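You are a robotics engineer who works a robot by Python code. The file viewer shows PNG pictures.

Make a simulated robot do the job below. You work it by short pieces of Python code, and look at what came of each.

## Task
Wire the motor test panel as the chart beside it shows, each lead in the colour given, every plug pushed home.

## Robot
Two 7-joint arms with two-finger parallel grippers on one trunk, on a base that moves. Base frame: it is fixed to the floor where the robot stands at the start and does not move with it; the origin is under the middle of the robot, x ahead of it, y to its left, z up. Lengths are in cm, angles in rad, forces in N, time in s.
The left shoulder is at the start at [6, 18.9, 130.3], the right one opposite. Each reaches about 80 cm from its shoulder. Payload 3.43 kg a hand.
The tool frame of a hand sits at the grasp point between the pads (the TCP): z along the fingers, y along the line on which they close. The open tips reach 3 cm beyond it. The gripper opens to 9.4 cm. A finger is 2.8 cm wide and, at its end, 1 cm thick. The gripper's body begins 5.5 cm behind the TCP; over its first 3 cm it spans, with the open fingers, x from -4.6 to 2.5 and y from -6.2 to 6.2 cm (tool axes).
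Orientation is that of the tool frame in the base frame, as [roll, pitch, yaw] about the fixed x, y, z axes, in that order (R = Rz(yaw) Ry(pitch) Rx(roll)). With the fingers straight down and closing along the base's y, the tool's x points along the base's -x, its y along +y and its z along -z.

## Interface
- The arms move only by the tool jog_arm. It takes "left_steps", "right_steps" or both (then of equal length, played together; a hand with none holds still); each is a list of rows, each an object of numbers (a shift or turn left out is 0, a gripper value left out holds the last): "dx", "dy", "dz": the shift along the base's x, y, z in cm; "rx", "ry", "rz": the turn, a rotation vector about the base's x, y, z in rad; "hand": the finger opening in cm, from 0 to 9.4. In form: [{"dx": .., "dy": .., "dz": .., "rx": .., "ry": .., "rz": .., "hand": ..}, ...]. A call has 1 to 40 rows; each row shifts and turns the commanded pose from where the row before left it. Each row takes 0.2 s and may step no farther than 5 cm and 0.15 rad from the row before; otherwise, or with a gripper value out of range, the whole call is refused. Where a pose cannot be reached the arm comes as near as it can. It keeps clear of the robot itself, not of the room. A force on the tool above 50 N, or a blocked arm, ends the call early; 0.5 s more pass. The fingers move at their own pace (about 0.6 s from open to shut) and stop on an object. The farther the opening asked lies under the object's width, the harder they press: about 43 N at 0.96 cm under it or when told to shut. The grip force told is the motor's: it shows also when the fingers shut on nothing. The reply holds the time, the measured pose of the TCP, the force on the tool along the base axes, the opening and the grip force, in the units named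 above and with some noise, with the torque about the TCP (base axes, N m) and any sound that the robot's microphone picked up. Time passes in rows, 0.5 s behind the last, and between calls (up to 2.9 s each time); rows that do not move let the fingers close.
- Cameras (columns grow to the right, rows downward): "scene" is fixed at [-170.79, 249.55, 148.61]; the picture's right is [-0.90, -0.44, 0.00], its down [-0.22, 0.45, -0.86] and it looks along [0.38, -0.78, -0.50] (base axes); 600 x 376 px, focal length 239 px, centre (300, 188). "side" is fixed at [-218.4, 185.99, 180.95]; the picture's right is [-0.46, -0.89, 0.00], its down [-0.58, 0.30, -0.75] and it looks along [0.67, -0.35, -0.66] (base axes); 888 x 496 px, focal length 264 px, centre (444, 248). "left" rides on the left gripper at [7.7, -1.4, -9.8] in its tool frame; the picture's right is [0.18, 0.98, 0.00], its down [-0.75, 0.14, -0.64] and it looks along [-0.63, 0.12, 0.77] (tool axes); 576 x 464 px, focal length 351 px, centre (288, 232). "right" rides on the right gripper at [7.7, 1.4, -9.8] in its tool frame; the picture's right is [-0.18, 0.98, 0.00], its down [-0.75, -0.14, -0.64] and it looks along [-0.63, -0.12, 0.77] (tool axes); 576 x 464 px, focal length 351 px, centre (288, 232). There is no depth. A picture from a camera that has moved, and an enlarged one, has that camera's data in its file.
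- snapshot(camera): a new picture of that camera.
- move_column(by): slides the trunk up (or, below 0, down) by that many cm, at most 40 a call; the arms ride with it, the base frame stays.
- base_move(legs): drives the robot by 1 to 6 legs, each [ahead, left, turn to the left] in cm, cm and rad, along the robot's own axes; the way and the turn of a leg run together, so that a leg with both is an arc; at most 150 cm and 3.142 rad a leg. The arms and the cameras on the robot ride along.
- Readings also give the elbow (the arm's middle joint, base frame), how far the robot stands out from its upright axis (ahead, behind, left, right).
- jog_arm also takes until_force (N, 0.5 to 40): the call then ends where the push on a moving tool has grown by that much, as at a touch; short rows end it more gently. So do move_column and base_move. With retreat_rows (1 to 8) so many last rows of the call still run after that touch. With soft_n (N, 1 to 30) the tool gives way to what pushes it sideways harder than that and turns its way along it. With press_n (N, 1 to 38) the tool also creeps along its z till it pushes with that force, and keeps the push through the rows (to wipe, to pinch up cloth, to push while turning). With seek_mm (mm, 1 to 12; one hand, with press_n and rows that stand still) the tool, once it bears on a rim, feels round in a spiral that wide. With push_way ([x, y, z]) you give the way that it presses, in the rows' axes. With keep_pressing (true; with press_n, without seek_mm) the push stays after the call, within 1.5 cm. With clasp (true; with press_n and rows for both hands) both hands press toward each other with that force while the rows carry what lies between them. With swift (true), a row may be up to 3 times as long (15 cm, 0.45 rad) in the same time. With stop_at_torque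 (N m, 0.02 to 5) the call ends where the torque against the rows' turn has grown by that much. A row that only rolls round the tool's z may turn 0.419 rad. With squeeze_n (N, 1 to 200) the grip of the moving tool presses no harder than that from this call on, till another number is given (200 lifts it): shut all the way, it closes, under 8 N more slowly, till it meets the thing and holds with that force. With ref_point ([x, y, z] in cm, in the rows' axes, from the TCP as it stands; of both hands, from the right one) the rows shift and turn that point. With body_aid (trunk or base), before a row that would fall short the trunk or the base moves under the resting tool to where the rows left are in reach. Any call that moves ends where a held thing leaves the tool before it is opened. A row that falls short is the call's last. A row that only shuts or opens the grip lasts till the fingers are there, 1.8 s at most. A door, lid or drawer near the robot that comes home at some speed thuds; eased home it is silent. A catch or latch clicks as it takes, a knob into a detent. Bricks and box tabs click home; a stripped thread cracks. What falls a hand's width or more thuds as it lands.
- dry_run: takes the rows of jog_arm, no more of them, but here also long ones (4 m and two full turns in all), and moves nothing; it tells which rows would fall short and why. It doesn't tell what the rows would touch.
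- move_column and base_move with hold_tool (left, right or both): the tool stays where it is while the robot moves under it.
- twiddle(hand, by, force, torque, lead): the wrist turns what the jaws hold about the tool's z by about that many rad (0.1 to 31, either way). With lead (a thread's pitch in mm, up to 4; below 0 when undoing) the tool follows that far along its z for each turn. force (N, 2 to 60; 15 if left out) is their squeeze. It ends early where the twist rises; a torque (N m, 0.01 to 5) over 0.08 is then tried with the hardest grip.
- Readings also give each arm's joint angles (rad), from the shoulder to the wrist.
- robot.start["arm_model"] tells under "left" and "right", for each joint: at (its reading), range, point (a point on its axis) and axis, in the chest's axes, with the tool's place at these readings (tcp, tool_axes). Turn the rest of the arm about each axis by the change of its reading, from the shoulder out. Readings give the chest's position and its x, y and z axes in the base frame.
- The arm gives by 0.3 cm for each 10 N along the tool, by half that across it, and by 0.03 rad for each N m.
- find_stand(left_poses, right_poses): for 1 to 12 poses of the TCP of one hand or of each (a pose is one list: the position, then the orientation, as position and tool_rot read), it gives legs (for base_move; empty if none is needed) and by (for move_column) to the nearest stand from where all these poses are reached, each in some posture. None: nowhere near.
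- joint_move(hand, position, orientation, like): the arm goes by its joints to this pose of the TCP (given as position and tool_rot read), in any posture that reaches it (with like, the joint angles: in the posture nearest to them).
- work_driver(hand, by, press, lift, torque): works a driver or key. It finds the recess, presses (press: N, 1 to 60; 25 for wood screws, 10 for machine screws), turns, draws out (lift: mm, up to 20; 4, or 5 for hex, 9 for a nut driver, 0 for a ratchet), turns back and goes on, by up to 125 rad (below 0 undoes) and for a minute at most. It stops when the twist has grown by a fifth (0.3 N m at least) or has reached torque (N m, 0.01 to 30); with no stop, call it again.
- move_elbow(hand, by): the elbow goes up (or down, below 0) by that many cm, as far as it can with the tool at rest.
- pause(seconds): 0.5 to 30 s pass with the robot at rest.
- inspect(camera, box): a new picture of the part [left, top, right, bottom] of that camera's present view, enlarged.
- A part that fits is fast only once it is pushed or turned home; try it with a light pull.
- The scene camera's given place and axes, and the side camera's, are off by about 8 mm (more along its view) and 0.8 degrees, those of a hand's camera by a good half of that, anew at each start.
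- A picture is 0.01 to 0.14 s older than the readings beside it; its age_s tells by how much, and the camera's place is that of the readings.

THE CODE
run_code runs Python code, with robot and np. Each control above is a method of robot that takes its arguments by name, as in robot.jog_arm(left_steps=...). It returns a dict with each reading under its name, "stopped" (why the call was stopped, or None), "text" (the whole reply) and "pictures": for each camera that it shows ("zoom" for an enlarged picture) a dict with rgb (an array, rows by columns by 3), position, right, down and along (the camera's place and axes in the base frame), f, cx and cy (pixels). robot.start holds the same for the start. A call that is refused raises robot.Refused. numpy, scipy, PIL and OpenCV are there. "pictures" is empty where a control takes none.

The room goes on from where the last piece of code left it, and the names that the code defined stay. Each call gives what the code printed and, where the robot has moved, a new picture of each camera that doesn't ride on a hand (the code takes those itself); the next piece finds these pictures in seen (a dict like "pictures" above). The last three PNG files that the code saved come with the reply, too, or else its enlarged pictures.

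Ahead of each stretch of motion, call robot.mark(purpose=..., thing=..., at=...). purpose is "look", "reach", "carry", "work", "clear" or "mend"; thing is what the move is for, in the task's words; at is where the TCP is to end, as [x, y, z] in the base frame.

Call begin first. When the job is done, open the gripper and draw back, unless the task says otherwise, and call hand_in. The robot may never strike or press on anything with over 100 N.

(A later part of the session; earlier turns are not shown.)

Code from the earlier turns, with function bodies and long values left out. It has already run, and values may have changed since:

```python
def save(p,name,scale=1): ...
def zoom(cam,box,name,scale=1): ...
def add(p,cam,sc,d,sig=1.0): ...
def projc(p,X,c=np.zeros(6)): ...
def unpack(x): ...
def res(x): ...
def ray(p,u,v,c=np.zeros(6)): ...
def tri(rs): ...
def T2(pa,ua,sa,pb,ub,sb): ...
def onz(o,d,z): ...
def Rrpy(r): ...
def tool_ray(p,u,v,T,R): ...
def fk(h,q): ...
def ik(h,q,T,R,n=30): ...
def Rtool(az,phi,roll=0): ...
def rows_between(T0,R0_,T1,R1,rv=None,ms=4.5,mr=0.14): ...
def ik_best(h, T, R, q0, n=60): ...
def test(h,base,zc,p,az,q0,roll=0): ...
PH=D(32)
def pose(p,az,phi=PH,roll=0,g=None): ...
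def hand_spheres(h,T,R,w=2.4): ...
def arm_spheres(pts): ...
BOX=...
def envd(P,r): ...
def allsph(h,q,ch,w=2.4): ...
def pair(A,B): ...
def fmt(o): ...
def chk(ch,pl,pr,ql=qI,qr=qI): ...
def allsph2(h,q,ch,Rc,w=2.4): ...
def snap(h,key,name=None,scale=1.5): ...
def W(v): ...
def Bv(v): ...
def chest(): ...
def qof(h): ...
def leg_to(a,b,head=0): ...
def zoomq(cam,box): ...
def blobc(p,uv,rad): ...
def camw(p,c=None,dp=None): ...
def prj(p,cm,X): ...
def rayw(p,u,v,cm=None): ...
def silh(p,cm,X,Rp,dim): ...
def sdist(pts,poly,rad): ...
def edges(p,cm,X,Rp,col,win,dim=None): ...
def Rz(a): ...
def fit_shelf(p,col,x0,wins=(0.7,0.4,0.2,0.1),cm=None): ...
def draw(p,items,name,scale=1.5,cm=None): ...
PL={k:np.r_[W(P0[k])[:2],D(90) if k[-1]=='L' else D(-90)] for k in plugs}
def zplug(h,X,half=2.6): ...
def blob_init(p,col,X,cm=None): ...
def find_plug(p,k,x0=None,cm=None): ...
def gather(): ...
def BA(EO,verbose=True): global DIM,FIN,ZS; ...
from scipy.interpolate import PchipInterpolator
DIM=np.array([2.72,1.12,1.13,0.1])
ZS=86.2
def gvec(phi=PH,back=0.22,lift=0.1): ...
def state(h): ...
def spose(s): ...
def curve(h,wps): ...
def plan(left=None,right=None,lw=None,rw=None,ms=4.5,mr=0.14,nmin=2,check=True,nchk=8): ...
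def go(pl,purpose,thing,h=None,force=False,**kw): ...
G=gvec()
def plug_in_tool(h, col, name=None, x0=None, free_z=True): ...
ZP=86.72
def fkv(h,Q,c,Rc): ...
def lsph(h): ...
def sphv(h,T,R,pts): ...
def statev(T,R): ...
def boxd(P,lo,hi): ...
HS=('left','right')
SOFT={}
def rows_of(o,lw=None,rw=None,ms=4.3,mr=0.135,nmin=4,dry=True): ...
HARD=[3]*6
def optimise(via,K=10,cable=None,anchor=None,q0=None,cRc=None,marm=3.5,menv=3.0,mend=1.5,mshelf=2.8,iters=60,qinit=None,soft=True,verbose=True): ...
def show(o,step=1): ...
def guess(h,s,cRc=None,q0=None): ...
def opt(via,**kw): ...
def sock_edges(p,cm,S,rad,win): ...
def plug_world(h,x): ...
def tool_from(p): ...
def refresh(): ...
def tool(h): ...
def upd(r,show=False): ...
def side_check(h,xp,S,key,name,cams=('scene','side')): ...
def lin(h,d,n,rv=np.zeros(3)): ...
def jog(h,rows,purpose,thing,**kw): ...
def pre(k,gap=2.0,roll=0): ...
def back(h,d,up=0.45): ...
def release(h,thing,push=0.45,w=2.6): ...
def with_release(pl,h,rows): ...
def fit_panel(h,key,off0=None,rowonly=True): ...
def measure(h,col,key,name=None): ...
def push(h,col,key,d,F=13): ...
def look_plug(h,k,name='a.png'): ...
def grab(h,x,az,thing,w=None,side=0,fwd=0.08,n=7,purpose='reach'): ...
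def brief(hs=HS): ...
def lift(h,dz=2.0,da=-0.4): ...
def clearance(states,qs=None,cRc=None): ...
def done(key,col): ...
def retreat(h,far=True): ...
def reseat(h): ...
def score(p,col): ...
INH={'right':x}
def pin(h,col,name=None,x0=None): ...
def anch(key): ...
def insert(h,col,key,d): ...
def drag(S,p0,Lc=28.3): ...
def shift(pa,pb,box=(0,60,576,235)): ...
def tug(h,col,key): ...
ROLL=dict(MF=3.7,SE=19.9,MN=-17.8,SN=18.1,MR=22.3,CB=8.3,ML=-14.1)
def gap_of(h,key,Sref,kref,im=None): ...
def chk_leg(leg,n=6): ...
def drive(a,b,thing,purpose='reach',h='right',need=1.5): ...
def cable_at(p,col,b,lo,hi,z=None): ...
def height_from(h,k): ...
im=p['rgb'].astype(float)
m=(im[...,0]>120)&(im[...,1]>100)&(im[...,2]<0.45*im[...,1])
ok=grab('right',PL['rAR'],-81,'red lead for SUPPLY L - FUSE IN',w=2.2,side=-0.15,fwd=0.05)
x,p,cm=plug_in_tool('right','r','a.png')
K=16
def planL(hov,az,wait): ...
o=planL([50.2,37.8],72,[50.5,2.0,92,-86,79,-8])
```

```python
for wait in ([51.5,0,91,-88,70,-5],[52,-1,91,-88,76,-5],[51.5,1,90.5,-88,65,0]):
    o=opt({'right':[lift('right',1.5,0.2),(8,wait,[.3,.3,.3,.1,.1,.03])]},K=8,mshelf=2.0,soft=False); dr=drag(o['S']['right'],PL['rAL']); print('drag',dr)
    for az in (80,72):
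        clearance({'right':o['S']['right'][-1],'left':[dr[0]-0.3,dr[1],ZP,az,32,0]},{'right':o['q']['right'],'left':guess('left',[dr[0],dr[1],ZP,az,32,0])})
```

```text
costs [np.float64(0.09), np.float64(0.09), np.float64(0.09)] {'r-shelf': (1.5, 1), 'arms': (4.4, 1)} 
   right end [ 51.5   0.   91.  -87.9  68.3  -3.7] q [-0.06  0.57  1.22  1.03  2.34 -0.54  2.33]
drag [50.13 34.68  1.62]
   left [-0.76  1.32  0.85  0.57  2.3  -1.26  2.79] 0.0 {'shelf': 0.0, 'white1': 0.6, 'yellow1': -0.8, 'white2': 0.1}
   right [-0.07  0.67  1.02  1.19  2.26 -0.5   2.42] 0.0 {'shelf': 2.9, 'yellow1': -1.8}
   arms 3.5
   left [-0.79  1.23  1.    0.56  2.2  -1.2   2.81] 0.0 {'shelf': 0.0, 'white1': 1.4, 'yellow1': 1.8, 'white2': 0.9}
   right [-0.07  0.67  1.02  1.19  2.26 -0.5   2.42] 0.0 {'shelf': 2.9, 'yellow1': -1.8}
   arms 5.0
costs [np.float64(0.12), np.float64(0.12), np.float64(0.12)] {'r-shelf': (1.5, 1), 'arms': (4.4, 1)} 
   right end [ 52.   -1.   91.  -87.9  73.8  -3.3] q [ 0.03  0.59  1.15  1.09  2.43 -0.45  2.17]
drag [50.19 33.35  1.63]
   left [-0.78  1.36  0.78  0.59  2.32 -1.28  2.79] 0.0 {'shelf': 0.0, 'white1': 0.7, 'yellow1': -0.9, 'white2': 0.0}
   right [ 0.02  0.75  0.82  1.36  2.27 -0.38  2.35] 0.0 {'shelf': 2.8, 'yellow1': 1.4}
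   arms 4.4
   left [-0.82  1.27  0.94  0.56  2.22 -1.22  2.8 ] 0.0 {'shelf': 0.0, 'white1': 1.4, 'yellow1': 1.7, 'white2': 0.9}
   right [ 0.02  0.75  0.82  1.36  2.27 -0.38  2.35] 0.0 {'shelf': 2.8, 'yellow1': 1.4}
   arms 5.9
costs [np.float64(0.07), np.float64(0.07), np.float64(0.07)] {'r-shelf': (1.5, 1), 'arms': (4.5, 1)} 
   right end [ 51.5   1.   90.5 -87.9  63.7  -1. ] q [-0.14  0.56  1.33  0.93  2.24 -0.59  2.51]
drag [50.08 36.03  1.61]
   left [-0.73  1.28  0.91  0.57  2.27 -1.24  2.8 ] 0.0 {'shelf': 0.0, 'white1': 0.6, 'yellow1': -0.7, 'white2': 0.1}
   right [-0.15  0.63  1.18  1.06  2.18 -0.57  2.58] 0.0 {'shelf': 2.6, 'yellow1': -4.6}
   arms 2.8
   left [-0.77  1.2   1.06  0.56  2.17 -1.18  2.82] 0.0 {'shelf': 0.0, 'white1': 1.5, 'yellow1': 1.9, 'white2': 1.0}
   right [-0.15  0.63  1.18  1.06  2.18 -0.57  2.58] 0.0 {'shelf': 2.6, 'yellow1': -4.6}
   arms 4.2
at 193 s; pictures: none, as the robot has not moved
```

```python
wait=np.array([52,-1,91,-87,74,-3.]); s0=state('right'); hov=[50.0,33.5]; az=73
ww=[.3,.3,.3,.1,.06,.03]
o=opt({'left':retreat('left',True)+[(K-1,[hov[0]-0.6,hov[1]-1.8,ZP+5,az-2,33,0],[.1,.1,.1,.03,.03,.03]),(K,[hov[0]-0.2,hov[1]-0.7,ZP+2.6,az,32,0],HARD)],
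       'right':[lift('right',1.5,0.1),(5,s0+(wait-s0)*[.55,.6,.75,.5,.4,.5],ww),(10,wait,ww),(13,wait,ww),(K,wait,ww)]},K=K,mshelf=2.2)
show(o); print(drag(o['S']['right'],PL['rAL'])); pl=rows_of(o,ms=4.0,lw=(0.6,3.0))
```

```text
costs [np.float64(2.57), np.float64(2.52), np.float64(2.52)] {'l-panel': (1.5, 1), 'l-shelf': (2.6, 16), 'l-pCB': (2.5, 1), 'l-pCA': (0.6, 1), 'l-green': (-1.2, 1), 'l-white1': (1.4, 12), 'l-yellow1': (1.0, 16), 'l-white2': (0.2, 14), 'l-chest': (2.5, 6), 'r-shelf': (1.6, 1), 'r-white1': (1.6, 1), 'r-yellow1': (-0.3, 5), 'r-white2': (-0.6, 1), 'arms': (3.5, 3)} 
   left end [49.8 32.8 89.3 73.  32.   0. ] q [-0.84  1.19  0.86  0.74  2.25 -1.21  2.82]
   right end [ 52.   -1.   91.  -87.   73.5  -0.7] q [ 0.03  0.46  1.39  0.92  2.44 -0.46  2.14]
[[ 62  37 114   1  32  19  50   4  88 -77  30  -2   4]
 [ 59  36 115   2  32  19  50   4  89 -73  30  -2   4]
 [ 55  36 115   5  33  19  50   3  90 -71  31  -2   3]
 [ 52  36 115  10  34  18  50   2  90 -70  35  -2   4]
 [ 50  36 114  16  34  17  50   1  90 -70  40  -2   5]
 [ 48  37 113  22  34  17  50   0  90 -70  48  -2   7]
 [ 47  37 111  28  34  17  49  -1  91 -72  55   0   8]
 [ 47  37 108  34  34  16  50  -2  91 -76  62   1   8]
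 [ 46  36 106  39  33  15  51  -2  91 -81  67   2   7]
 [ 46  35 103  44  32  14  52  -1  91 -85  70   3   6]
 [ 46  35 101  48  31  12  52  -1  91 -87  71   2   6]
 [ 47  34  98  53  30  10  52  -1  91 -87  72   1   7]
 [ 47  33  96  58  30   8  52  -1  91 -87  73   0   7]
 [ 48  33  94  62  30   5  52  -1  91 -87  73   0   8]
 [ 49  33  91  68  31   2  52  -1  91 -87  73   0   6]
 [ 50  33  89  73  32   0  52  -1  91 -87  73  -1   5]]
[49.44 32.78  1.65]
n 16 every row is in reach
at 193 s; pictures: scene, side
```

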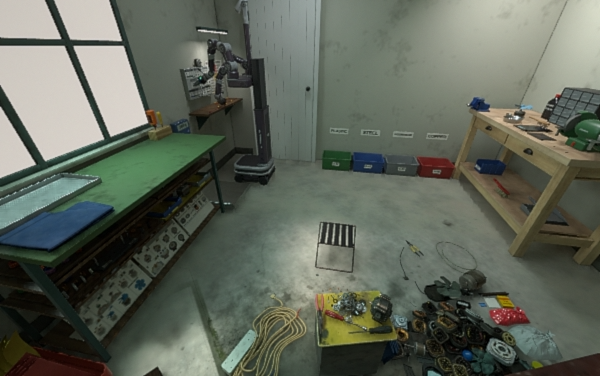

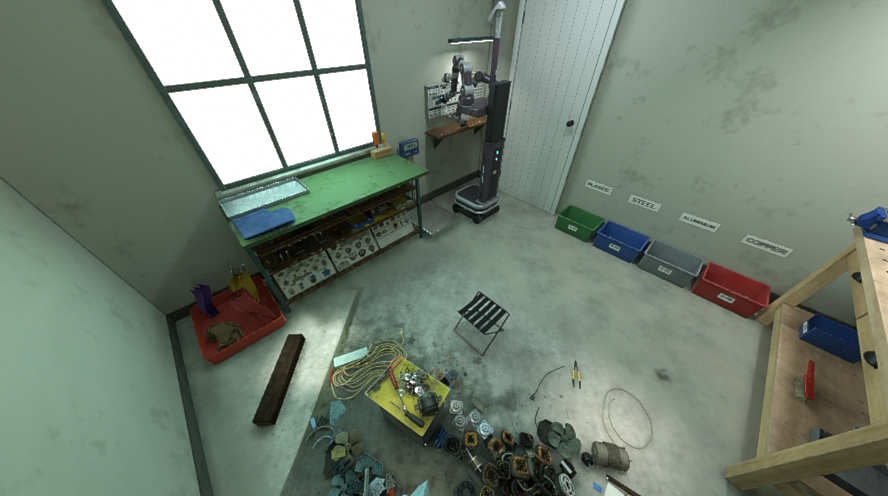

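```python
wait=np.array([52,-1.5,91,-87,72,-2.]); hov=[50.0,33.0]; az=73
ww=[1.2,.6,.5,.4,.1,.05]
o=opt({'left':[(1,back('left',1.8),[.5,.6,.5,.2,.2,.2]),(2,back('left',4.2),[.3,.4,.2,.1,.05,.05]),(4,back('left',10,0.25),[.2,.25,.06,.03,.01,.01]),(K-1,[hov[0]-0.6,hov[1]-1.8,ZP+5,az-2,33,0],[.1,.1,.1,.03,.03,.03]),(K,[hov[0]-0.2,hov[1]-0.7,ZP+2.6,az,32,0],HARD)],
       'right':[(1,[50.6,3.4,88.4,-81,32.5,0],ww),(3,[51.3,0.5,89.6,-82,39,0],ww),(6,[51.8,-1.3,90.6,-85,58,-1],ww),(10,wait,ww),(13,wait,ww),(K,wait,ww)]},K=K,mshelf=2.2)
show(o); print(drag(o['S']['right'],PL['rAL'])); pl=rows_of(o,ms=4.0,lw=(0.6,3.0))
```

```text
costs [np.float64(3.85), np.float64(3.83), np.float64(3.84)] {'l-panel': (1.1, 1), 'l-shelf': (2.6, 16), 'l-pCB': (2.4, 1), 'l-pCA': (0.6, 1), 'l-green': (-1.6, 1), 'l-white1': (1.2, 6), 'l-yellow1': (0.9, 15), 'l-white2': (0.0, 7), 'l-chest': (2.5, 7), 'r-shelf': (1.8, 1), 'r-white1': (1.2, 1), 'r-yellow1': (-1.4, 3), 'r-white2': (-1.4, 1), 'arms': (4.4, 3)} 
   left end [49.8 32.3 89.3 73.  32.   0. ] q [-0.84  1.21  0.82  0.75  2.26 -1.22  2.82]
   right end [ 52.   -1.5  91.  -87.   71.8  -1.3] q [ 0.02  0.47  1.4   0.89  2.41 -0.49  2.17]
[[ 62  37 114   1  32  19  51   3  88 -80  28   0   5]
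 [ 60  36 115   3  31  20  51   2  89 -77  28   0   5]
 [ 57  36 115   7  31  20  51   1  90 -78  34   2   4]
 [ 54  36 115  12  31  20  50   0  90 -75  43   0   5]
 [ 52  35 115  18  32  19  50  -1  91 -77  55   3   8]
 [ 49  35 114  25  32  17  52  -1  91 -84  64   7   9]
 [ 47  35 112  31  32  16  52  -2  91 -88  68   7   8]
 [ 46  34 110  37  32  15  52  -2  91 -89  69   5   7]
 [ 46  34 107  42  31  14  52  -2  91 -88  70   3   6]
 [ 46  33 105  46  31  12  52  -2  91 -87  71   2   5]
 [ 46  33 102  51  30  10  52  -1  91 -87  71   1   5]
 [ 47  32 100  55  30   8  52  -1  91 -87  71   0   5]
 [ 47  32  97  60  30   6  52  -1  91 -87  71   0   6]
 [ 48  32  94  64  30   4  52  -2  91 -87  71  -1   7]
 [ 49  32  92  69  31   2  52  -2  91 -87  72  -1   5]
 [ 50  32  89  73  32   0  52  -2  91 -87  72  -1   4]]
[49.84 32.31  1.64]
n 16 every row is in reach
at 193 s; pictures: scene, side
```

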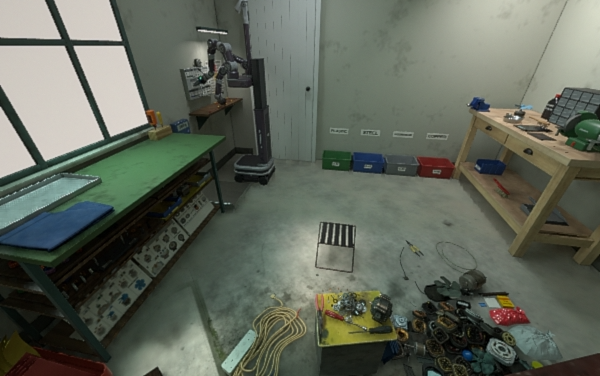

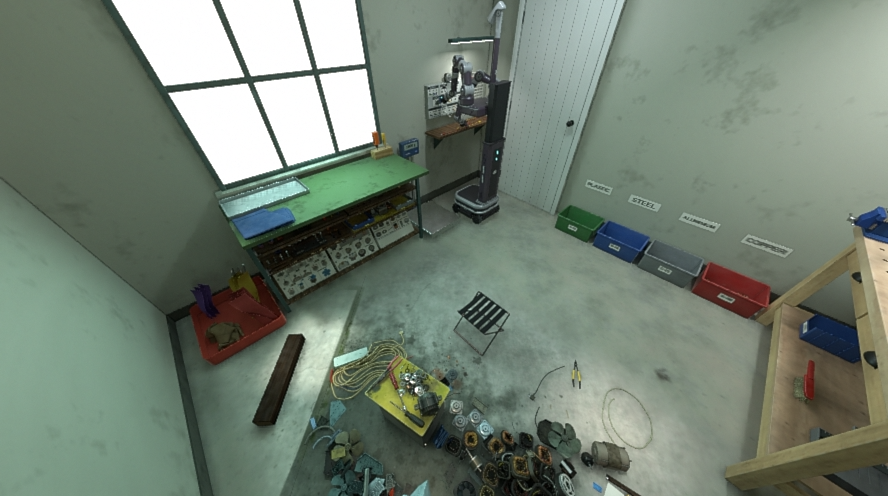

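```python
def setpath(o,h,wps):
    K=len(o['S'][h]); k=[0]+[w[0] for w in wps]; o['S'][h]=PchipInterpolator(k,np.vstack([state(h)]+[w[1] for w in wps]))(np.arange(1,K+1))
def recheck(o,cRc=None):
    c,Rc=cRc or chest(); q={h:qof(h) for h in HS}; worst={}; K=len(list(o['S'].values())[0])
    for k in range(K):
        Sx={}
        for h in HS:
            if h in o['S']:
                T,R=spose(o['S'][h][k]); q[h],e=ik_best(h,Rc.T@(T-c),Rc.T@R,q[h],30)
                if e>0.2: print('ik',h,k+1,round(e,1))
            T,R,pts=fkv(h,q[h][None],c,Rc); P,r=sphv(h,T,R,pts); Sx[h]=(P[0],r)
            for n,v in {**BOX,**SOFT}.items():
                dd=round(float((boxd(P[0],*v)-r).min()),1)
                if dd<worst.get(h[0]+'-'+n,(2.5,))[0]: worst[h[0]+'-'+n]=(dd,k+1)
        dd=round(float(pair(Sx['left'],Sx['right'])),1)
        if dd<worst.get('arms',(99,))[0]: worst['arms']=(dd,k+1)
    print(worst)
setpath(o,'right',[(1,[50.5,3.5,88.3,-81,32,0]),(3,[51.2,0.8,89.6,-81.5,37,0]),(6,[51.8,-1.3,90.6,-84,56,0]),(10,wait),(K,wait)])
recheck(o); print(drag(o['S']['right'],PL['rAL'])); pl=rows_of(o,ms=4.0,lw=(0.6,3.0))
```

```text
{'l-panel': (1.1, 1), 'l-pCB': (2.4, 1), 'l-pCA': (0.6, 1), 'l-green': (-1.6, 1), 'l-white1': (1.2, 6), 'l-white2': (0.0, 7), 'r-shelf': (1.6, 1), 'r-white1': (1.5, 1), 'r-yellow1': (-4.9, 6), 'r-white2': (-1.3, 1), 'arms': (4.2, 2), 'l-yellow1': (0.9, 15)}
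[50.05 32.9   1.63]
n 14 every row is in reach
at 193 s; pictures: scene, side
```

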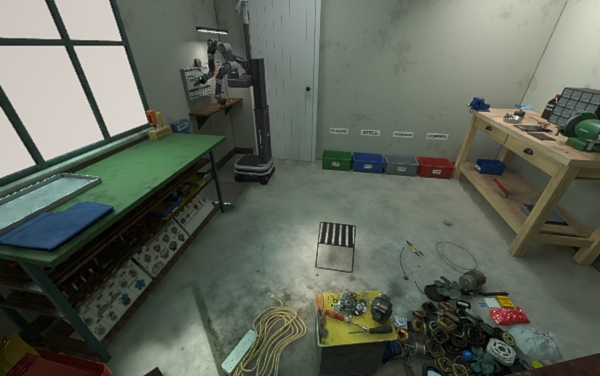

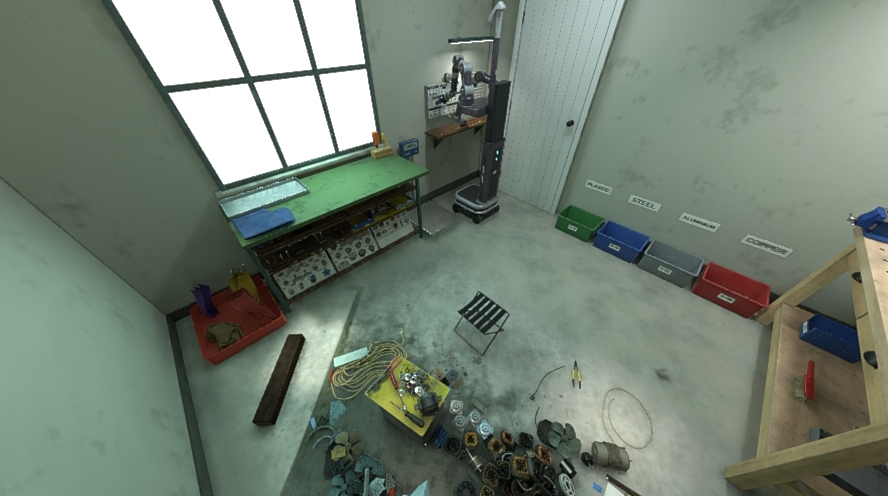

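```python
wait=np.array([52,-1.5,91,-85,72,-2.])
setpath(o,'right',[(1,[50.5,3.4,88.3,-81,32,0]),(3,[51.2,0.3,89.6,-81,35,0]),(6,[51.5,-1.4,90.6,-81,55,0]),(10,wait),(K,wait)])
recheck(o); dr=drag(o['S']['right'],PL['rAL']); print(dr); pl=rows_of(o,ms=3.8,lw=(0.6,3.0))
pl=with_release(pl,'left',release('left','white plug in CAPACITOR A',0.2))
r=go(pl,'reach','left plug of the red lead for SUPPLY L - FUSE IN','left')
PL['rAL']=dr
snap('left','t','b.png',1.5)
zoom('side',[410,70,500,140],'c.png')
x=look_plug('left','rAL')
```

```text
{'l-panel': (1.1, 1), 'l-pCB': (2.4, 1), 'l-pCA': (0.6, 1), 'l-green': (-1.6, 1), 'l-white1': (1.2, 6), 'l-white2': (0.0, 7), 'r-shelf': (1.6, 1), 'r-white1': (1.6, 1), 'r-yellow1': (-3.9, 6), 'r-white2': (-1.2, 1), 'arms': (4.2, 3), 'l-yellow1': (0.9, 15)}
[50.01 32.9   1.63]
n 15 every row is in reach
left [49.9 32.3 89.3 72.8 31.8 -0.2] w 2.95 F [-0.6  0.2 -0.8] q [-0.84  1.29  0.59  0.97  2.22 -1.17  2.88]
right [ 52.   -1.6  91.  -85.2  72.1  -1.8] w 1.05 F [ 1.3 -0.7 -0.3] q [ 0.02  0.65  1.    1.26  2.19 -0.39  2.38]
c.png 7.09 times; it has an f, cx and cy of its own (496, 888, 3) 1871.5 366.1 1261.3
rAL [49.89 32.84] 92.3 52 0.004
at 199 s; pictures: scene, side, b.png, c.png, a.png
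```

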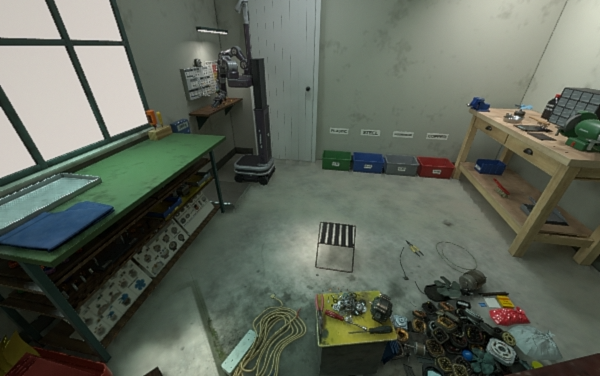

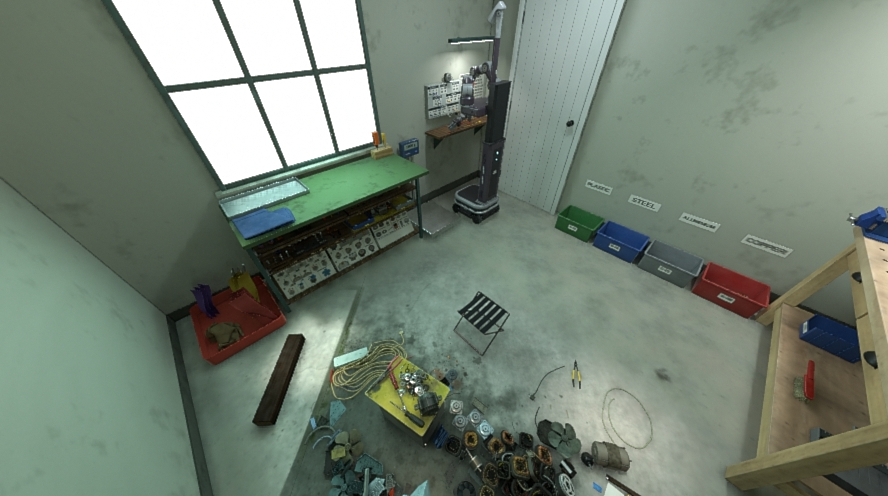

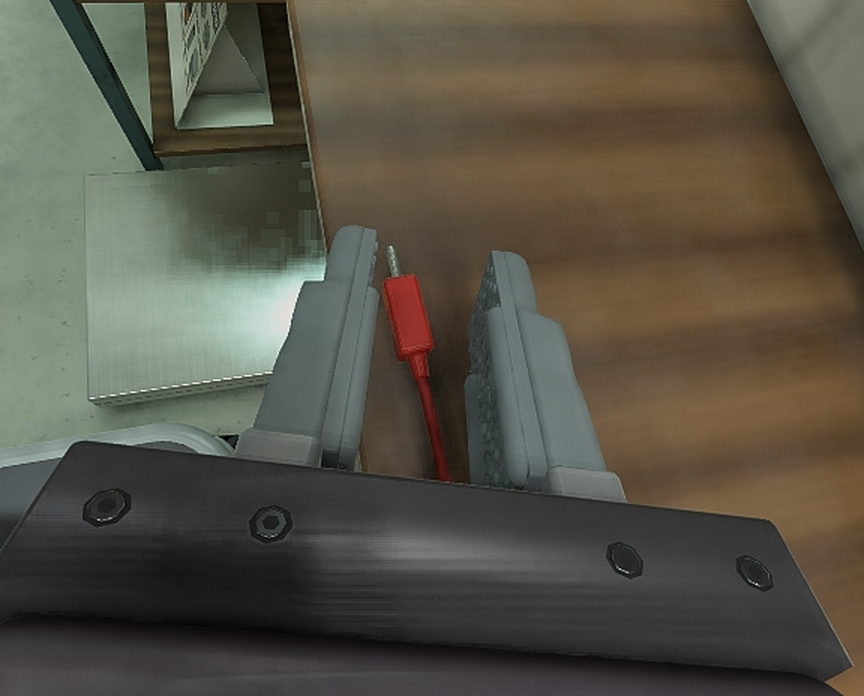

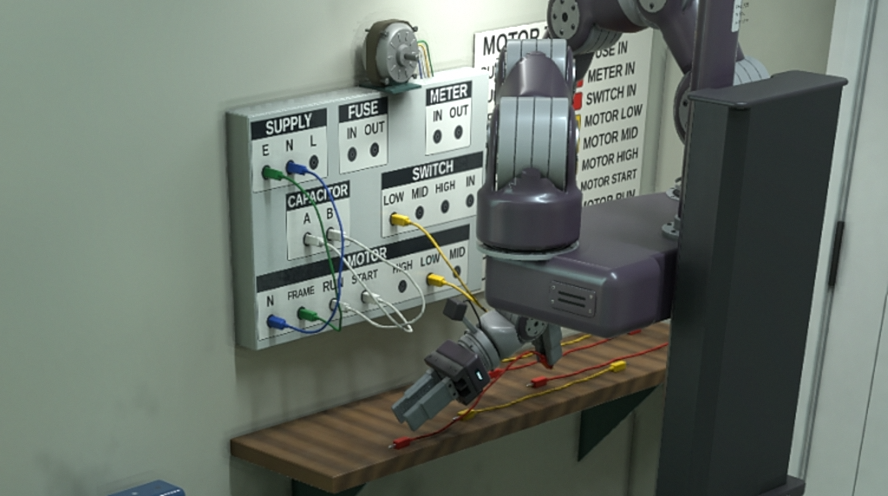

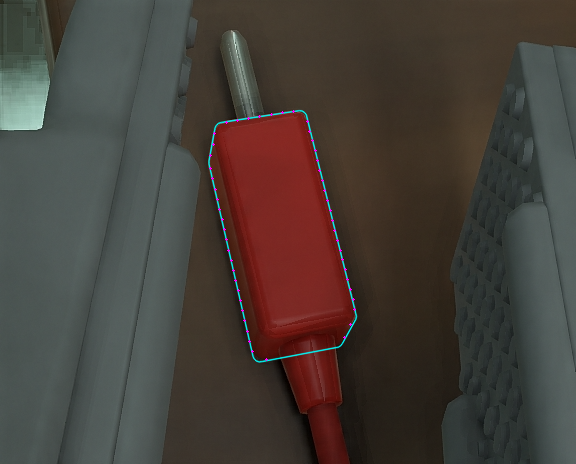

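```python
ok=grab('left',PL['rAL'],78,'left plug of the red lead for SUPPLY L - FUSE IN',w=None,side=0,fwd=0.05); print(ok)
x,p,cm=plug_in_tool('left','r','a.png'); print(x[:3],np.degrees(x[3:])); INH['left']=x.copy()
```

```text
every row is in reach
  >> stopped in row 7 (left hand): the force on the tool changed by as much as was asked; the commanded pose now lies on the row's line, as far along as the tool got
left [49.9 32.8 86.6 77.9 32.2  0.2] w 2.95 F [0.2 0.7 1.1] q [-0.8   1.43  0.52  0.85  2.29 -1.21  2.85]
right [ 52.   -1.6  91.  -85.2  72.1  -1.8] w 1.05 F [-0.2 -0.6  0.2] q [ 0.02  0.65  1.    1.26  2.19 -0.39  2.38]
touch z 86.61 -> [49.86 32.76 86.65 77.88 32.18  0.25] w 1.06 grip 42.5
True
[ 0.16 -0.03 -0.01] [-0.84  0.6  -0.67]
at 202 s; pictures: scene, side, a.png
```

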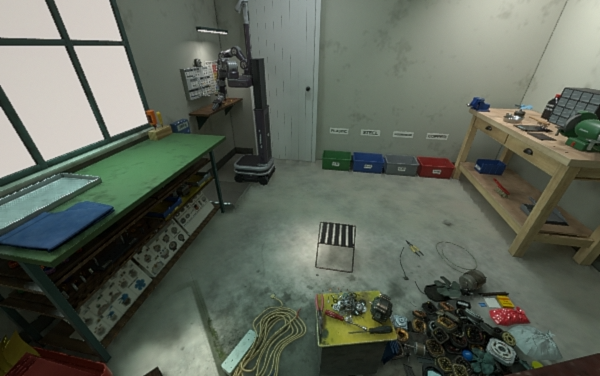

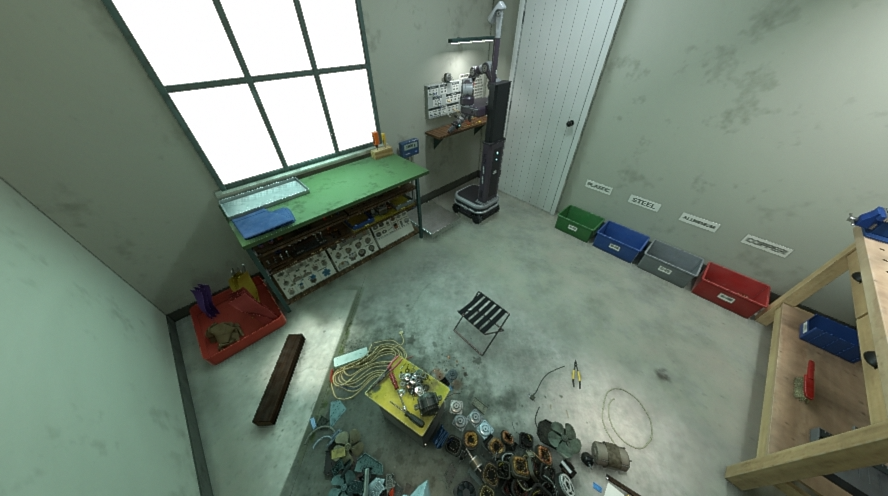

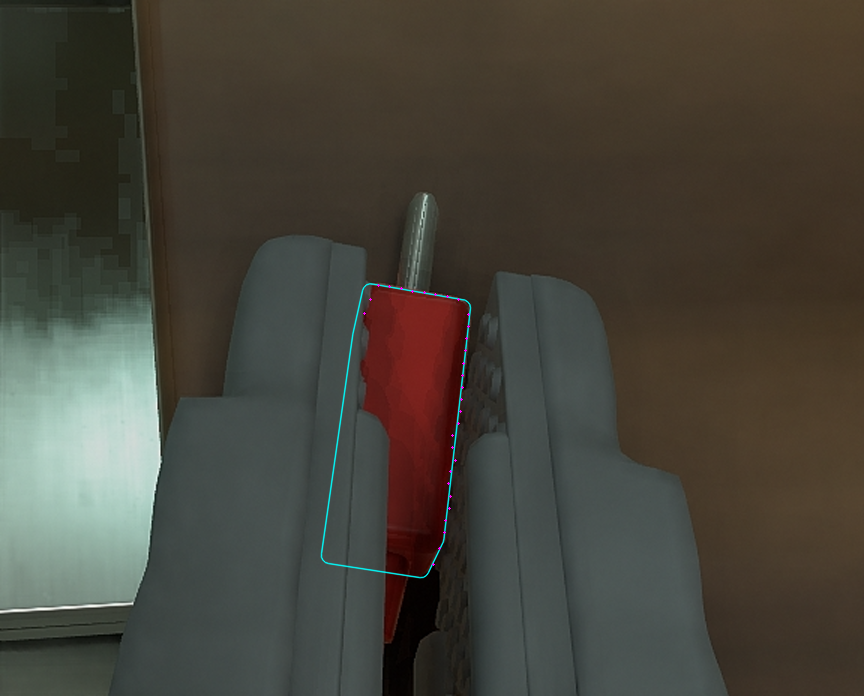

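```python
K=16
o=opt({'left':[lift('left',2.0,-0.8),(K-1,pre('SL',4,8),[.05,.2,.2,.05,.05,0]),(K,pre('SL',1.5,8),[3,3,3,3,3,.03])],
       'right':[(K,[54,16,122,-8,36,-5],[.1,.1,.1,.02,.02,.01])]},K=K,cable=28.3,mshelf=2.4)
show(o); pl=rows_of(o,ms=4.2)
def cab(o):
    for k in range(len(o['S']['left'])):
        P=[]
        for h in HS:
            T,R=spose(o['S'][h][k]); P.append(T+R@(G+Rtool(0,PH).T@[-6.0,0,0]))
        print(k+1,P[0].round(0),P[1].round(0))
cab(o)
```

```text
costs [np.float64(1.65), np.float64(1.94), np.float64(2.05)] {'l-panel': (1.6, 16), 'l-shelf': (2.0, 1), 'l-pSN': (2.6, 16), 'l-green': (1.0, 16), 'l-white1': (1.2, 11), 'l-yellow1': (0.9, 1), 'l-white2': (0.3, 10), 'l-chest': (2.5, 10), 'r-yellow1': (0.8, 7), 'arms': (3.5, 15)} cable 28.1..19.3
   left end [ 61.6  35.2 121.9   0.   32.   18.5] q [-0.46  0.16  0.45  2.15  0.86 -0.76  2.43]
   right end [ 54.   15.1 121.  -35.7  56.6   6.5] q [-0.54 -0.15  0.7   1.86  2.18 -0.61  1.97]
[[ 49  33  89  76  31   3  52  -1  93 -84  70  -3  28   4]
 [ 48  33  91  72  29   5  52  -1  95 -82  70  -3  28   4]
 [ 48  33  93  68  28   7  53   0  98 -79  70  -2  28   5]
 [ 47  33  96  64  27   9  53   0 100 -77  70  -1  27   6]
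 [ 47  33  98  59  26  11  53   1 102 -74  70   0  27   7]
 [ 46  33 101  55  26  13  53   2 104 -71  70   1  27   7]
 [ 46  33 104  50  27  14  53   3 106 -68  69   2  26   6]
 [ 46  33 106  45  27  16  53   4 108 -65  69   3  26   5]
 [ 46  34 109  40  28  17  54   5 110 -62  67   4  25   5]
 [ 47  34 111  35  29  18  54   7 111 -58  66   4  24   5]
 [ 49  34 114  29  30  18  54   8 113 -54  65   5  23   6]
 [ 51  34 116  23  30  18  54   9 114 -51  63   5  21   6]
 [ 53  35 118  17  31  18  54  11 116 -47  62   6  20   5]
 [ 56  35 120  11  31  18  54  12 118 -43  60   6  20   4]
 [ 59  35 121   5  31  18  54  14 119 -39  58   6  19   3]
 [ 62  35 122   0  32  18  54  15 121 -36  57   6  19   3]]
n 13 every row is in reach
1 [48. 27. 89.] [52.  4. 97.]
2 [46. 27. 91.] [52.  4. 99.]
3 [45. 27. 93.] [ 52.   5. 101.]
4 [44. 27. 95.] [ 52.   5. 103.]
5 [43. 28. 98.] [ 52.   6. 106.]
6 [ 43.  28. 100.] [ 52.   6. 108.]
7 [ 42.  29. 103.] [ 51.   7. 110.]
8 [ 42.  29. 106.] [ 51.   8. 111.]
9 [ 41.  30. 108.] [ 51.   9. 113.]
10 [ 42.  31. 111.] [ 51.  11. 115.]
11 [ 43.  31. 114.] [ 51.  12. 116.]
12 [ 45.  32. 116.] [ 50.  13. 118.]
13 [ 48.  33. 118.] [ 50.  14. 119.]
14 [ 50.  34. 120.] [ 50.  16. 121.]
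15 [ 53.  35. 121.] [ 50.  17. 122.]
16 [ 56.  35. 122.] [ 49.  18. 124.]
at 202 s; pictures: scene, side
```

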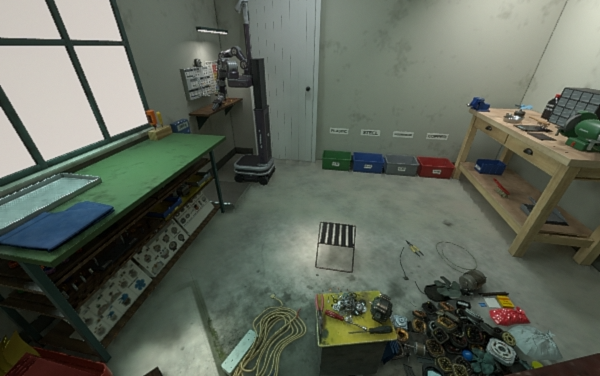

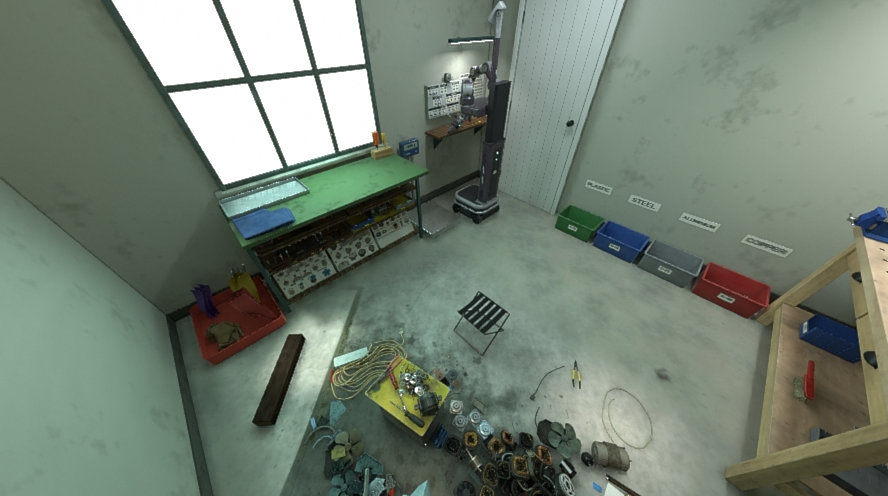

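```python
o=opt({'left':[lift('left',2.0,-0.8),(K-1,pre('SL',4,12),[.05,.2,.2,.05,.05,0]),(K,pre('SL',1.5,12),[3,3,3,3,3,.04])],
       'right':[(7,[49.5,2,105,-65,68,0],[.4,0,0,0,0,0]),(K,[54,15,122,-25,45,0],[.1,.1,.1,.02,.02,.01])]},K=K,cable=28.3,mshelf=2.4)
show(o); pl=rows_of(o,ms=4.0); cab(o)
```

```text
costs [np.float64(1.61), np.float64(1.89), np.float64(2.02)] {'l-panel': (1.6, 16), 'l-shelf': (2.0, 1), 'l-pSN': (2.5, 16), 'l-green': (0.7, 11), 'l-white1': (1.7, 1), 'l-yellow1': (1.0, 1), 'l-white2': (0.4, 10), 'r-yellow1': (0.7, 7), 'arms': (3.5, 16)} cable 28.3..19.6
   left end [ 61.6  35.2 121.9   0.   32.   16.7] q [-0.45  0.04  0.62  2.04  0.87 -0.72  2.42]
   right end [ 53.7  14.2 120.9 -47.8  58.3   6.1] q [-0.54 -0.13  0.74  1.75  2.31 -0.75  2.02]
[[ 49  33  89  75  31   3  52  -1  93 -84  70  -3  28   4]
 [ 48  33  91  71  29   5  51  -1  95 -83  70  -4  28   4]
 [ 47  33  93  66  28   8  51   0  97 -82  70  -4  28   5]
 [ 47  34  96  62  27  10  50   0  99 -80  70  -3  28   6]
 [ 46  34  99  57  27  12  50   1 101 -78  71  -2  28   7]
 [ 46  35 101  53  27  13  50   1 103 -76  71  -2  28   7]
 [ 46  36 104  48  27  15  50   2 105 -74  71  -1  28   7]
 [ 46  36 107  43  28  15  50   3 107 -72  70   0  28   7]
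 [ 47  37 110  38  28  16  50   5 108 -69  69   1  27   7]
 [ 48  37 112  32  29  16  51   6 110 -66  68   2  26   7]
 [ 49  36 115  27  29  16  51   7 112 -63  66   3  25   8]
 [ 52  36 117  21  30  16  52   9 114 -60  65   3  23   8]
 [ 54  35 119  15  30  16  52  10 116 -57  63   4  22   6]
 [ 56  35 120  10  31  16  53  11 117 -54  62   5  21   5]
 [ 59  35 121   5  31  16  53  13 119 -51  60   5  20   4]
 [ 62  35 122   0  32  17  54  14 121 -48  58   6  20   4]]
n 14 every row is in reach
1 [47. 27. 89.] [51.  4. 97.]
2 [46. 27. 91.] [51.  4. 99.]
3 [45. 28. 93.] [ 50.   4. 101.]
4 [44. 29. 95.] [ 50.   5. 103.]
5 [43. 30. 98.] [ 49.   5. 105.]
6 [ 43.  30. 101.] [ 49.   6. 107.]
7 [ 42.  31. 104.] [ 48.   7. 109.]
8 [ 42.  32. 107.] [ 48.   8. 110.]
9 [ 42.  33. 109.] [ 48.   9. 112.]
10 [ 43.  34. 112.] [ 49.  10. 114.]
11 [ 44.  34. 114.] [ 49.  12. 115.]
12 [ 46.  34. 116.] [ 49.  13. 117.]
13 [ 48.  34. 118.] [ 49.  14. 119.]
14 [ 51.  34. 120.] [ 49.  15. 120.]
15 [ 53.  35. 121.] [ 50.  17. 122.]
16 [ 56.  35. 122.] [ 50.  18. 124.]
at 202 s; pictures: scene, side
```

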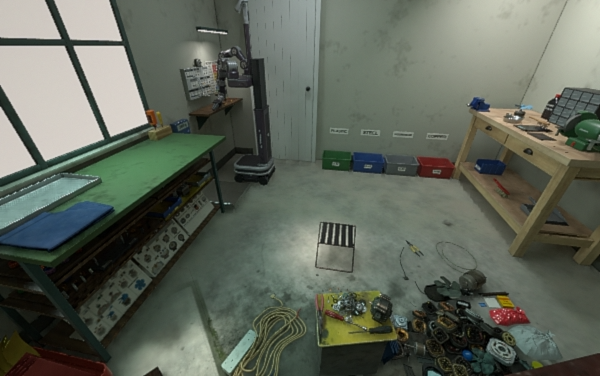

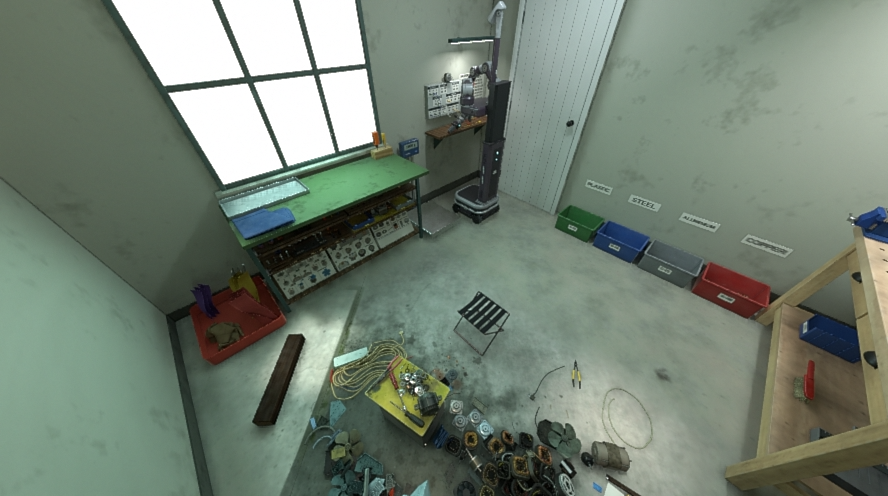

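```python
r=go(pl,'carry','red plug to SUPPLY L','left')
S,tip,xp,d=measure('left','r','SL','a.png')
snap('left','t','b.png',1.5)
zoom('scene',[170,56,236,122],'c.png')
```

```text
left [ 61.8  35.2 121.8   0.2  31.8  16.6] w 1.06 F [ 0.3 -0.5 -0.4] q [-0.45 -0.02  0.72  1.97  0.91 -0.7   2.37]
right [ 53.8  14.4 120.7 -48.   58.1   6.1] w 1.05 F [ 0.2  0.9 -0.6] q [-0.53 -0.11  0.72  1.77  2.3  -0.74  2.03]
panel off [-0.32  0.27  0.25] sd [0.01 0.   0.01] rot [-0.04  0.07  0.11] [('SL', 40, 0.005), ('FI', 40, 0.004), ('FO', 23, 0.003)]
pin shift from body fit: lat -0.00 ax 0.04 contrast 3.56 3.97
in hand [ 0.17 -0.   -0.02] [-0.28  0.66 -0.25] socket-tip [ 1.24 -0.02 -0.05]
c.png 5.70 times; it has an f, cx and cy of its own (376, 600, 3) 1362.6 852.6 752.0
at 206 s; pictures: scene, side, a.png, b.png, c.png
```

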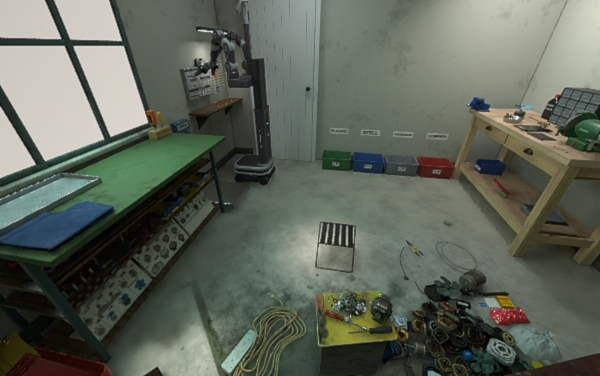

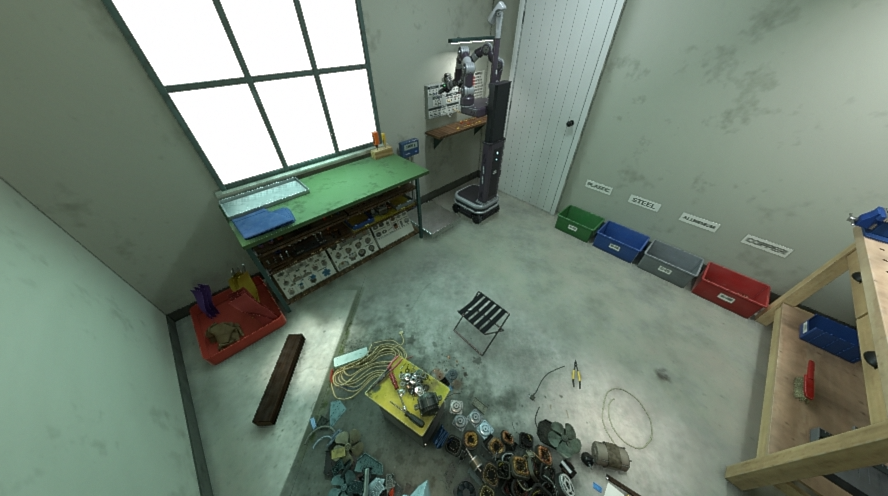

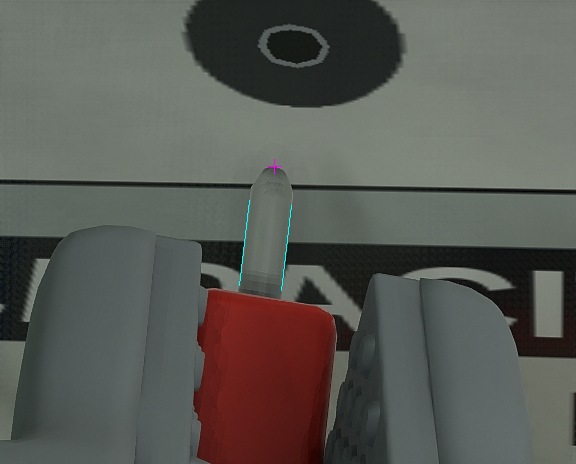

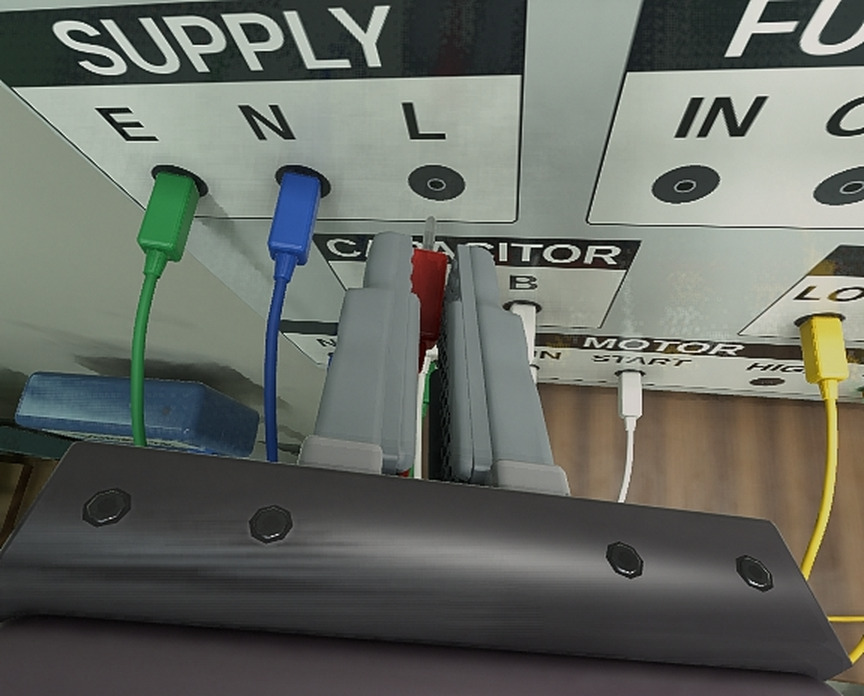

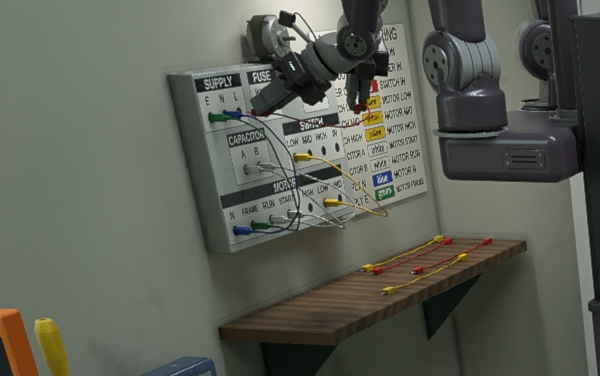

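```python
ok=insert('left','r','SL',d); print(ok); ROLL['SL']=17
snap('left','t','b.png',1.5)
if ok:
    K=12
    o=opt({'left':retreat('left',False)+[(K,[53,46,121,25,35,10],[.08,.05,.05,.01,.01,.01])],
       'right':[(2,state('right'),[.1,.1,.1,.03,.03,.02]),(K-1,pre('FI',4,0),[.05,.2,.2,.05,.05,0]),(K,pre('FI',1.5,0),[3,3,3,3,3,.03])]},K=K,cable=24,anchor=('right',anch('SL')),mshelf=2.4)
    show(o); pl=rows_of(o,ms=3.5)
```

```text
>> heard: snap
  >> stopped in row 19 (left hand): the force on the tool changed by as much as was asked; the commanded pose now lies on the row's line, as far along as the tool got
left [ 64.56  35.27 121.83   0.22  32.38  16.75] w 1.06 F [-5.6 -0.5  1.1] M [0.05 0.07 0.03]
went in 1.52 snap True
  >> stopped in row 7 (left hand): the force on the tool changed by as much as was asked; the commanded pose now lies on the row's line, as far along as the tool got
left [ 64.47  35.25 121.76   0.18  32.01  16.73] w 1.06 F [-0.4 -0.8 -0.7] M [-0.05  0.02 -0.04]
held True
True
costs [np.float64(0.71), np.float64(0.72), np.float64(0.72)] {'l-panel': (1.0, 1), 'l-pSL': (0.6, 1), 'l-green': (-0.9, 12), 'r-panel': (1.6, 12), 'arms': (3.5, 1)} cable 20.5..8.1
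   left end [ 53.5  44.3 122.3   7.5  36.2  14.6] q [-0.28 -0.15  0.51  2.42  0.8  -0.68  2.52]
   right end [ 61.6  27.7 121.9  -0.   32.    1.7] q [-0.72 -0.13  1.07  1.51  1.29 -0.61  2.36]
[[ 62  35 124   0  30  17  54  14 121 -45  59   8  21   3]
 [ 59  35 124   0  30  16  54  15 121 -41  58   8  20   4]
 [ 58  35 125   0  30  15  55  16 121 -37  56   8  19   4]
 [ 57  36 125   0  30  15  56  17 121 -33  54   9  18   4]
 [ 56  37 125   1  31  15  56  19 121 -28  52   9  17   4]
 [ 56  38 125   1  32  14  57  20 121 -23  49   8  15   3]
 [ 55  39 125   2  32  14  58  22 121 -19  46   8  14   3]
 [ 55  40 124   3  33  14  58  23 122 -14  44   7  12   4]
 [ 55  41 124   4  34  14  59  25 122 -10  41   7  11   3]
 [ 54  42 124   5  35  14  60  26 122  -6  38   5  10   3]
 [ 54  43 123   6  35  14  61  27 122  -2  35   4   9   3]
 [ 54  44 122   8  36  15  62  28 122   0  32   2   8   4]]
n 10 every row is in reach
at 212 s; pictures: scene, side, b.png
```

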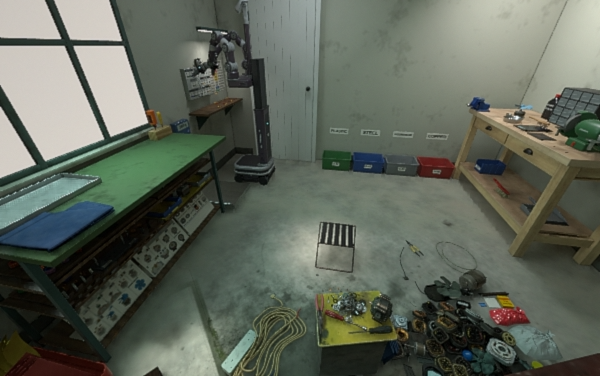

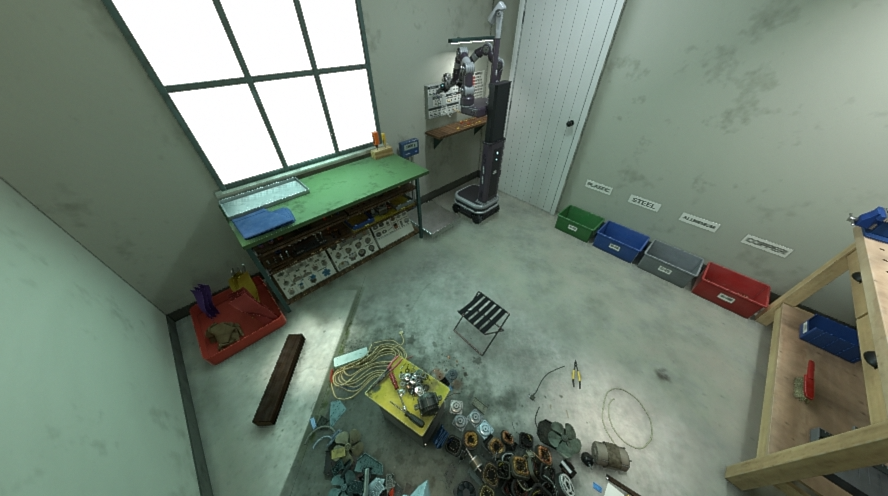

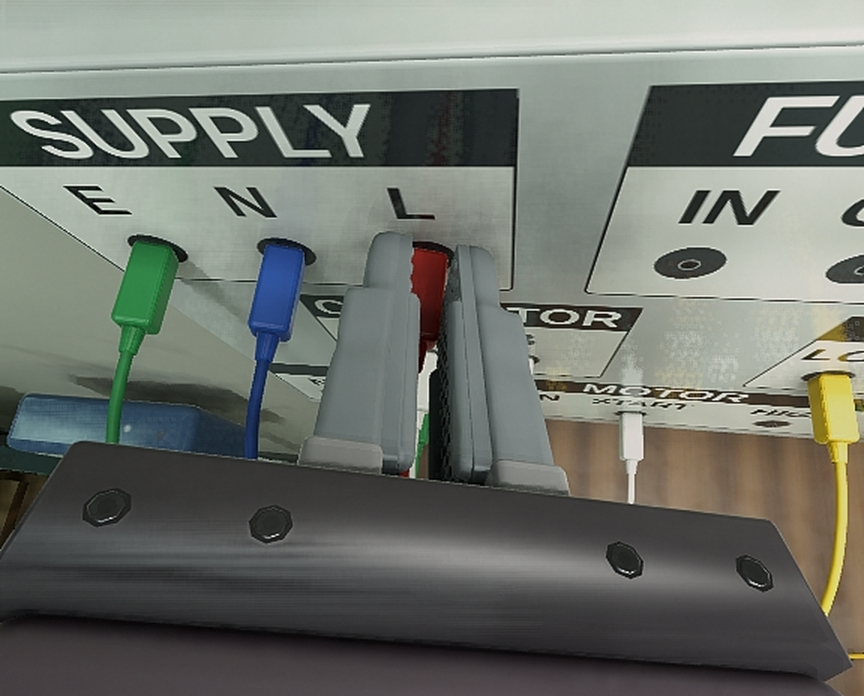

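```python
o=opt({'left':retreat('left',False)+[(K,[52.5,44,126,10,35,14],[.15,.05,.25,.01,.01,.01])],
       'right':[(2,state('right'),[.1,.1,.1,.03,.03,.02]),(K-1,pre('FI',4,0),[.05,.2,.2,.05,.05,0]),(K,pre('FI',1.5,0),[3,3,3,3,3,.03])]},K=K,cable=24,anchor=('right',anch('SL')),mshelf=2.4)
show(o,2); pl=rows_of(o,ms=3.5)
if o['cost']<2 and pl['dry'].startswith('every'):
    pl=with_release(pl,'left',release('left','red plug in SUPPLY L',0.15))
    r=go(pl,'carry','red plug to FUSE IN','right')
    S,tip,xp,d=measure('right','r','FI','a.png')
    snap('right','t','b.png',1.5)
    zoom('scene',[170,56,236,122],'c.png')
```

```text
costs [np.float64(0.7), np.float64(0.72), np.float64(0.71)] {'l-panel': (1.0, 1), 'l-pSL': (0.6, 1), 'l-green': (1.8, 1), 'r-panel': (1.6, 12), 'arms': (3.5, 1)} cable 20.6..8.1
   left end [ 52.8  42.8 126.    8.5  42.8  15.1] q [-0.36 -0.15  0.27  2.42  1.41 -0.54  1.95]
   right end [ 61.6  27.7 121.9  -0.   32.    5.5] q [-0.7  -0.12  1.03  1.57  1.18 -0.58  2.51]
[[ 59  35 124   0  31  16  54  15 121 -41  57  10  20   4]
 [ 57  36 125   0  33  15  56  17 121 -32  54  11  18   4]
 [ 55  38 125   1  36  14  57  20 121 -23  49  12  15   3]
 [ 54  39 126   3  39  14  59  23 121 -13  44  11  13   3]
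 [ 54  41 126   5  41  14  60  26 122  -5  38   9  10   3]
 [ 53  43 126   8  43  15  62  28 122   0  32   5   8   4]]
n 10 every row is in reach
left [ 53.   42.9 126.    8.4  42.7  15. ] w 2.57 F [ 0.1  0.3 -0.3] q [-0.36 -0.22  0.39  2.35  1.42 -0.54  1.93]
right [ 61.4  27.6 122.    0.1  31.9   5.8] w 1.05 F [-0.2  0.5 -0.6] q [-0.69 -0.24  1.22  1.43  1.27 -0.55  2.4 ]
panel off [-0.22  0.28  0.34] sd [0.01 0.   0.02] rot [-0.04  0.02  0.02] [('FI', 40, 0.003), ('FO', 40, 0.003)]
pin shift from body fit: lat 0.02 ax 0.08 contrast 4.31 3.00
in hand [-0.12 -0.01  0.01] [-0.04 -0.42  0.63] socket-tip [ 1.89  0.03 -0.15]
c.png 5.70 times; it has an f, cx and cy of its own (376, 600, 3) 1362.6 852.6 752.0
at 216 s; pictures: scene, side, a.png, b.png, c.png
```

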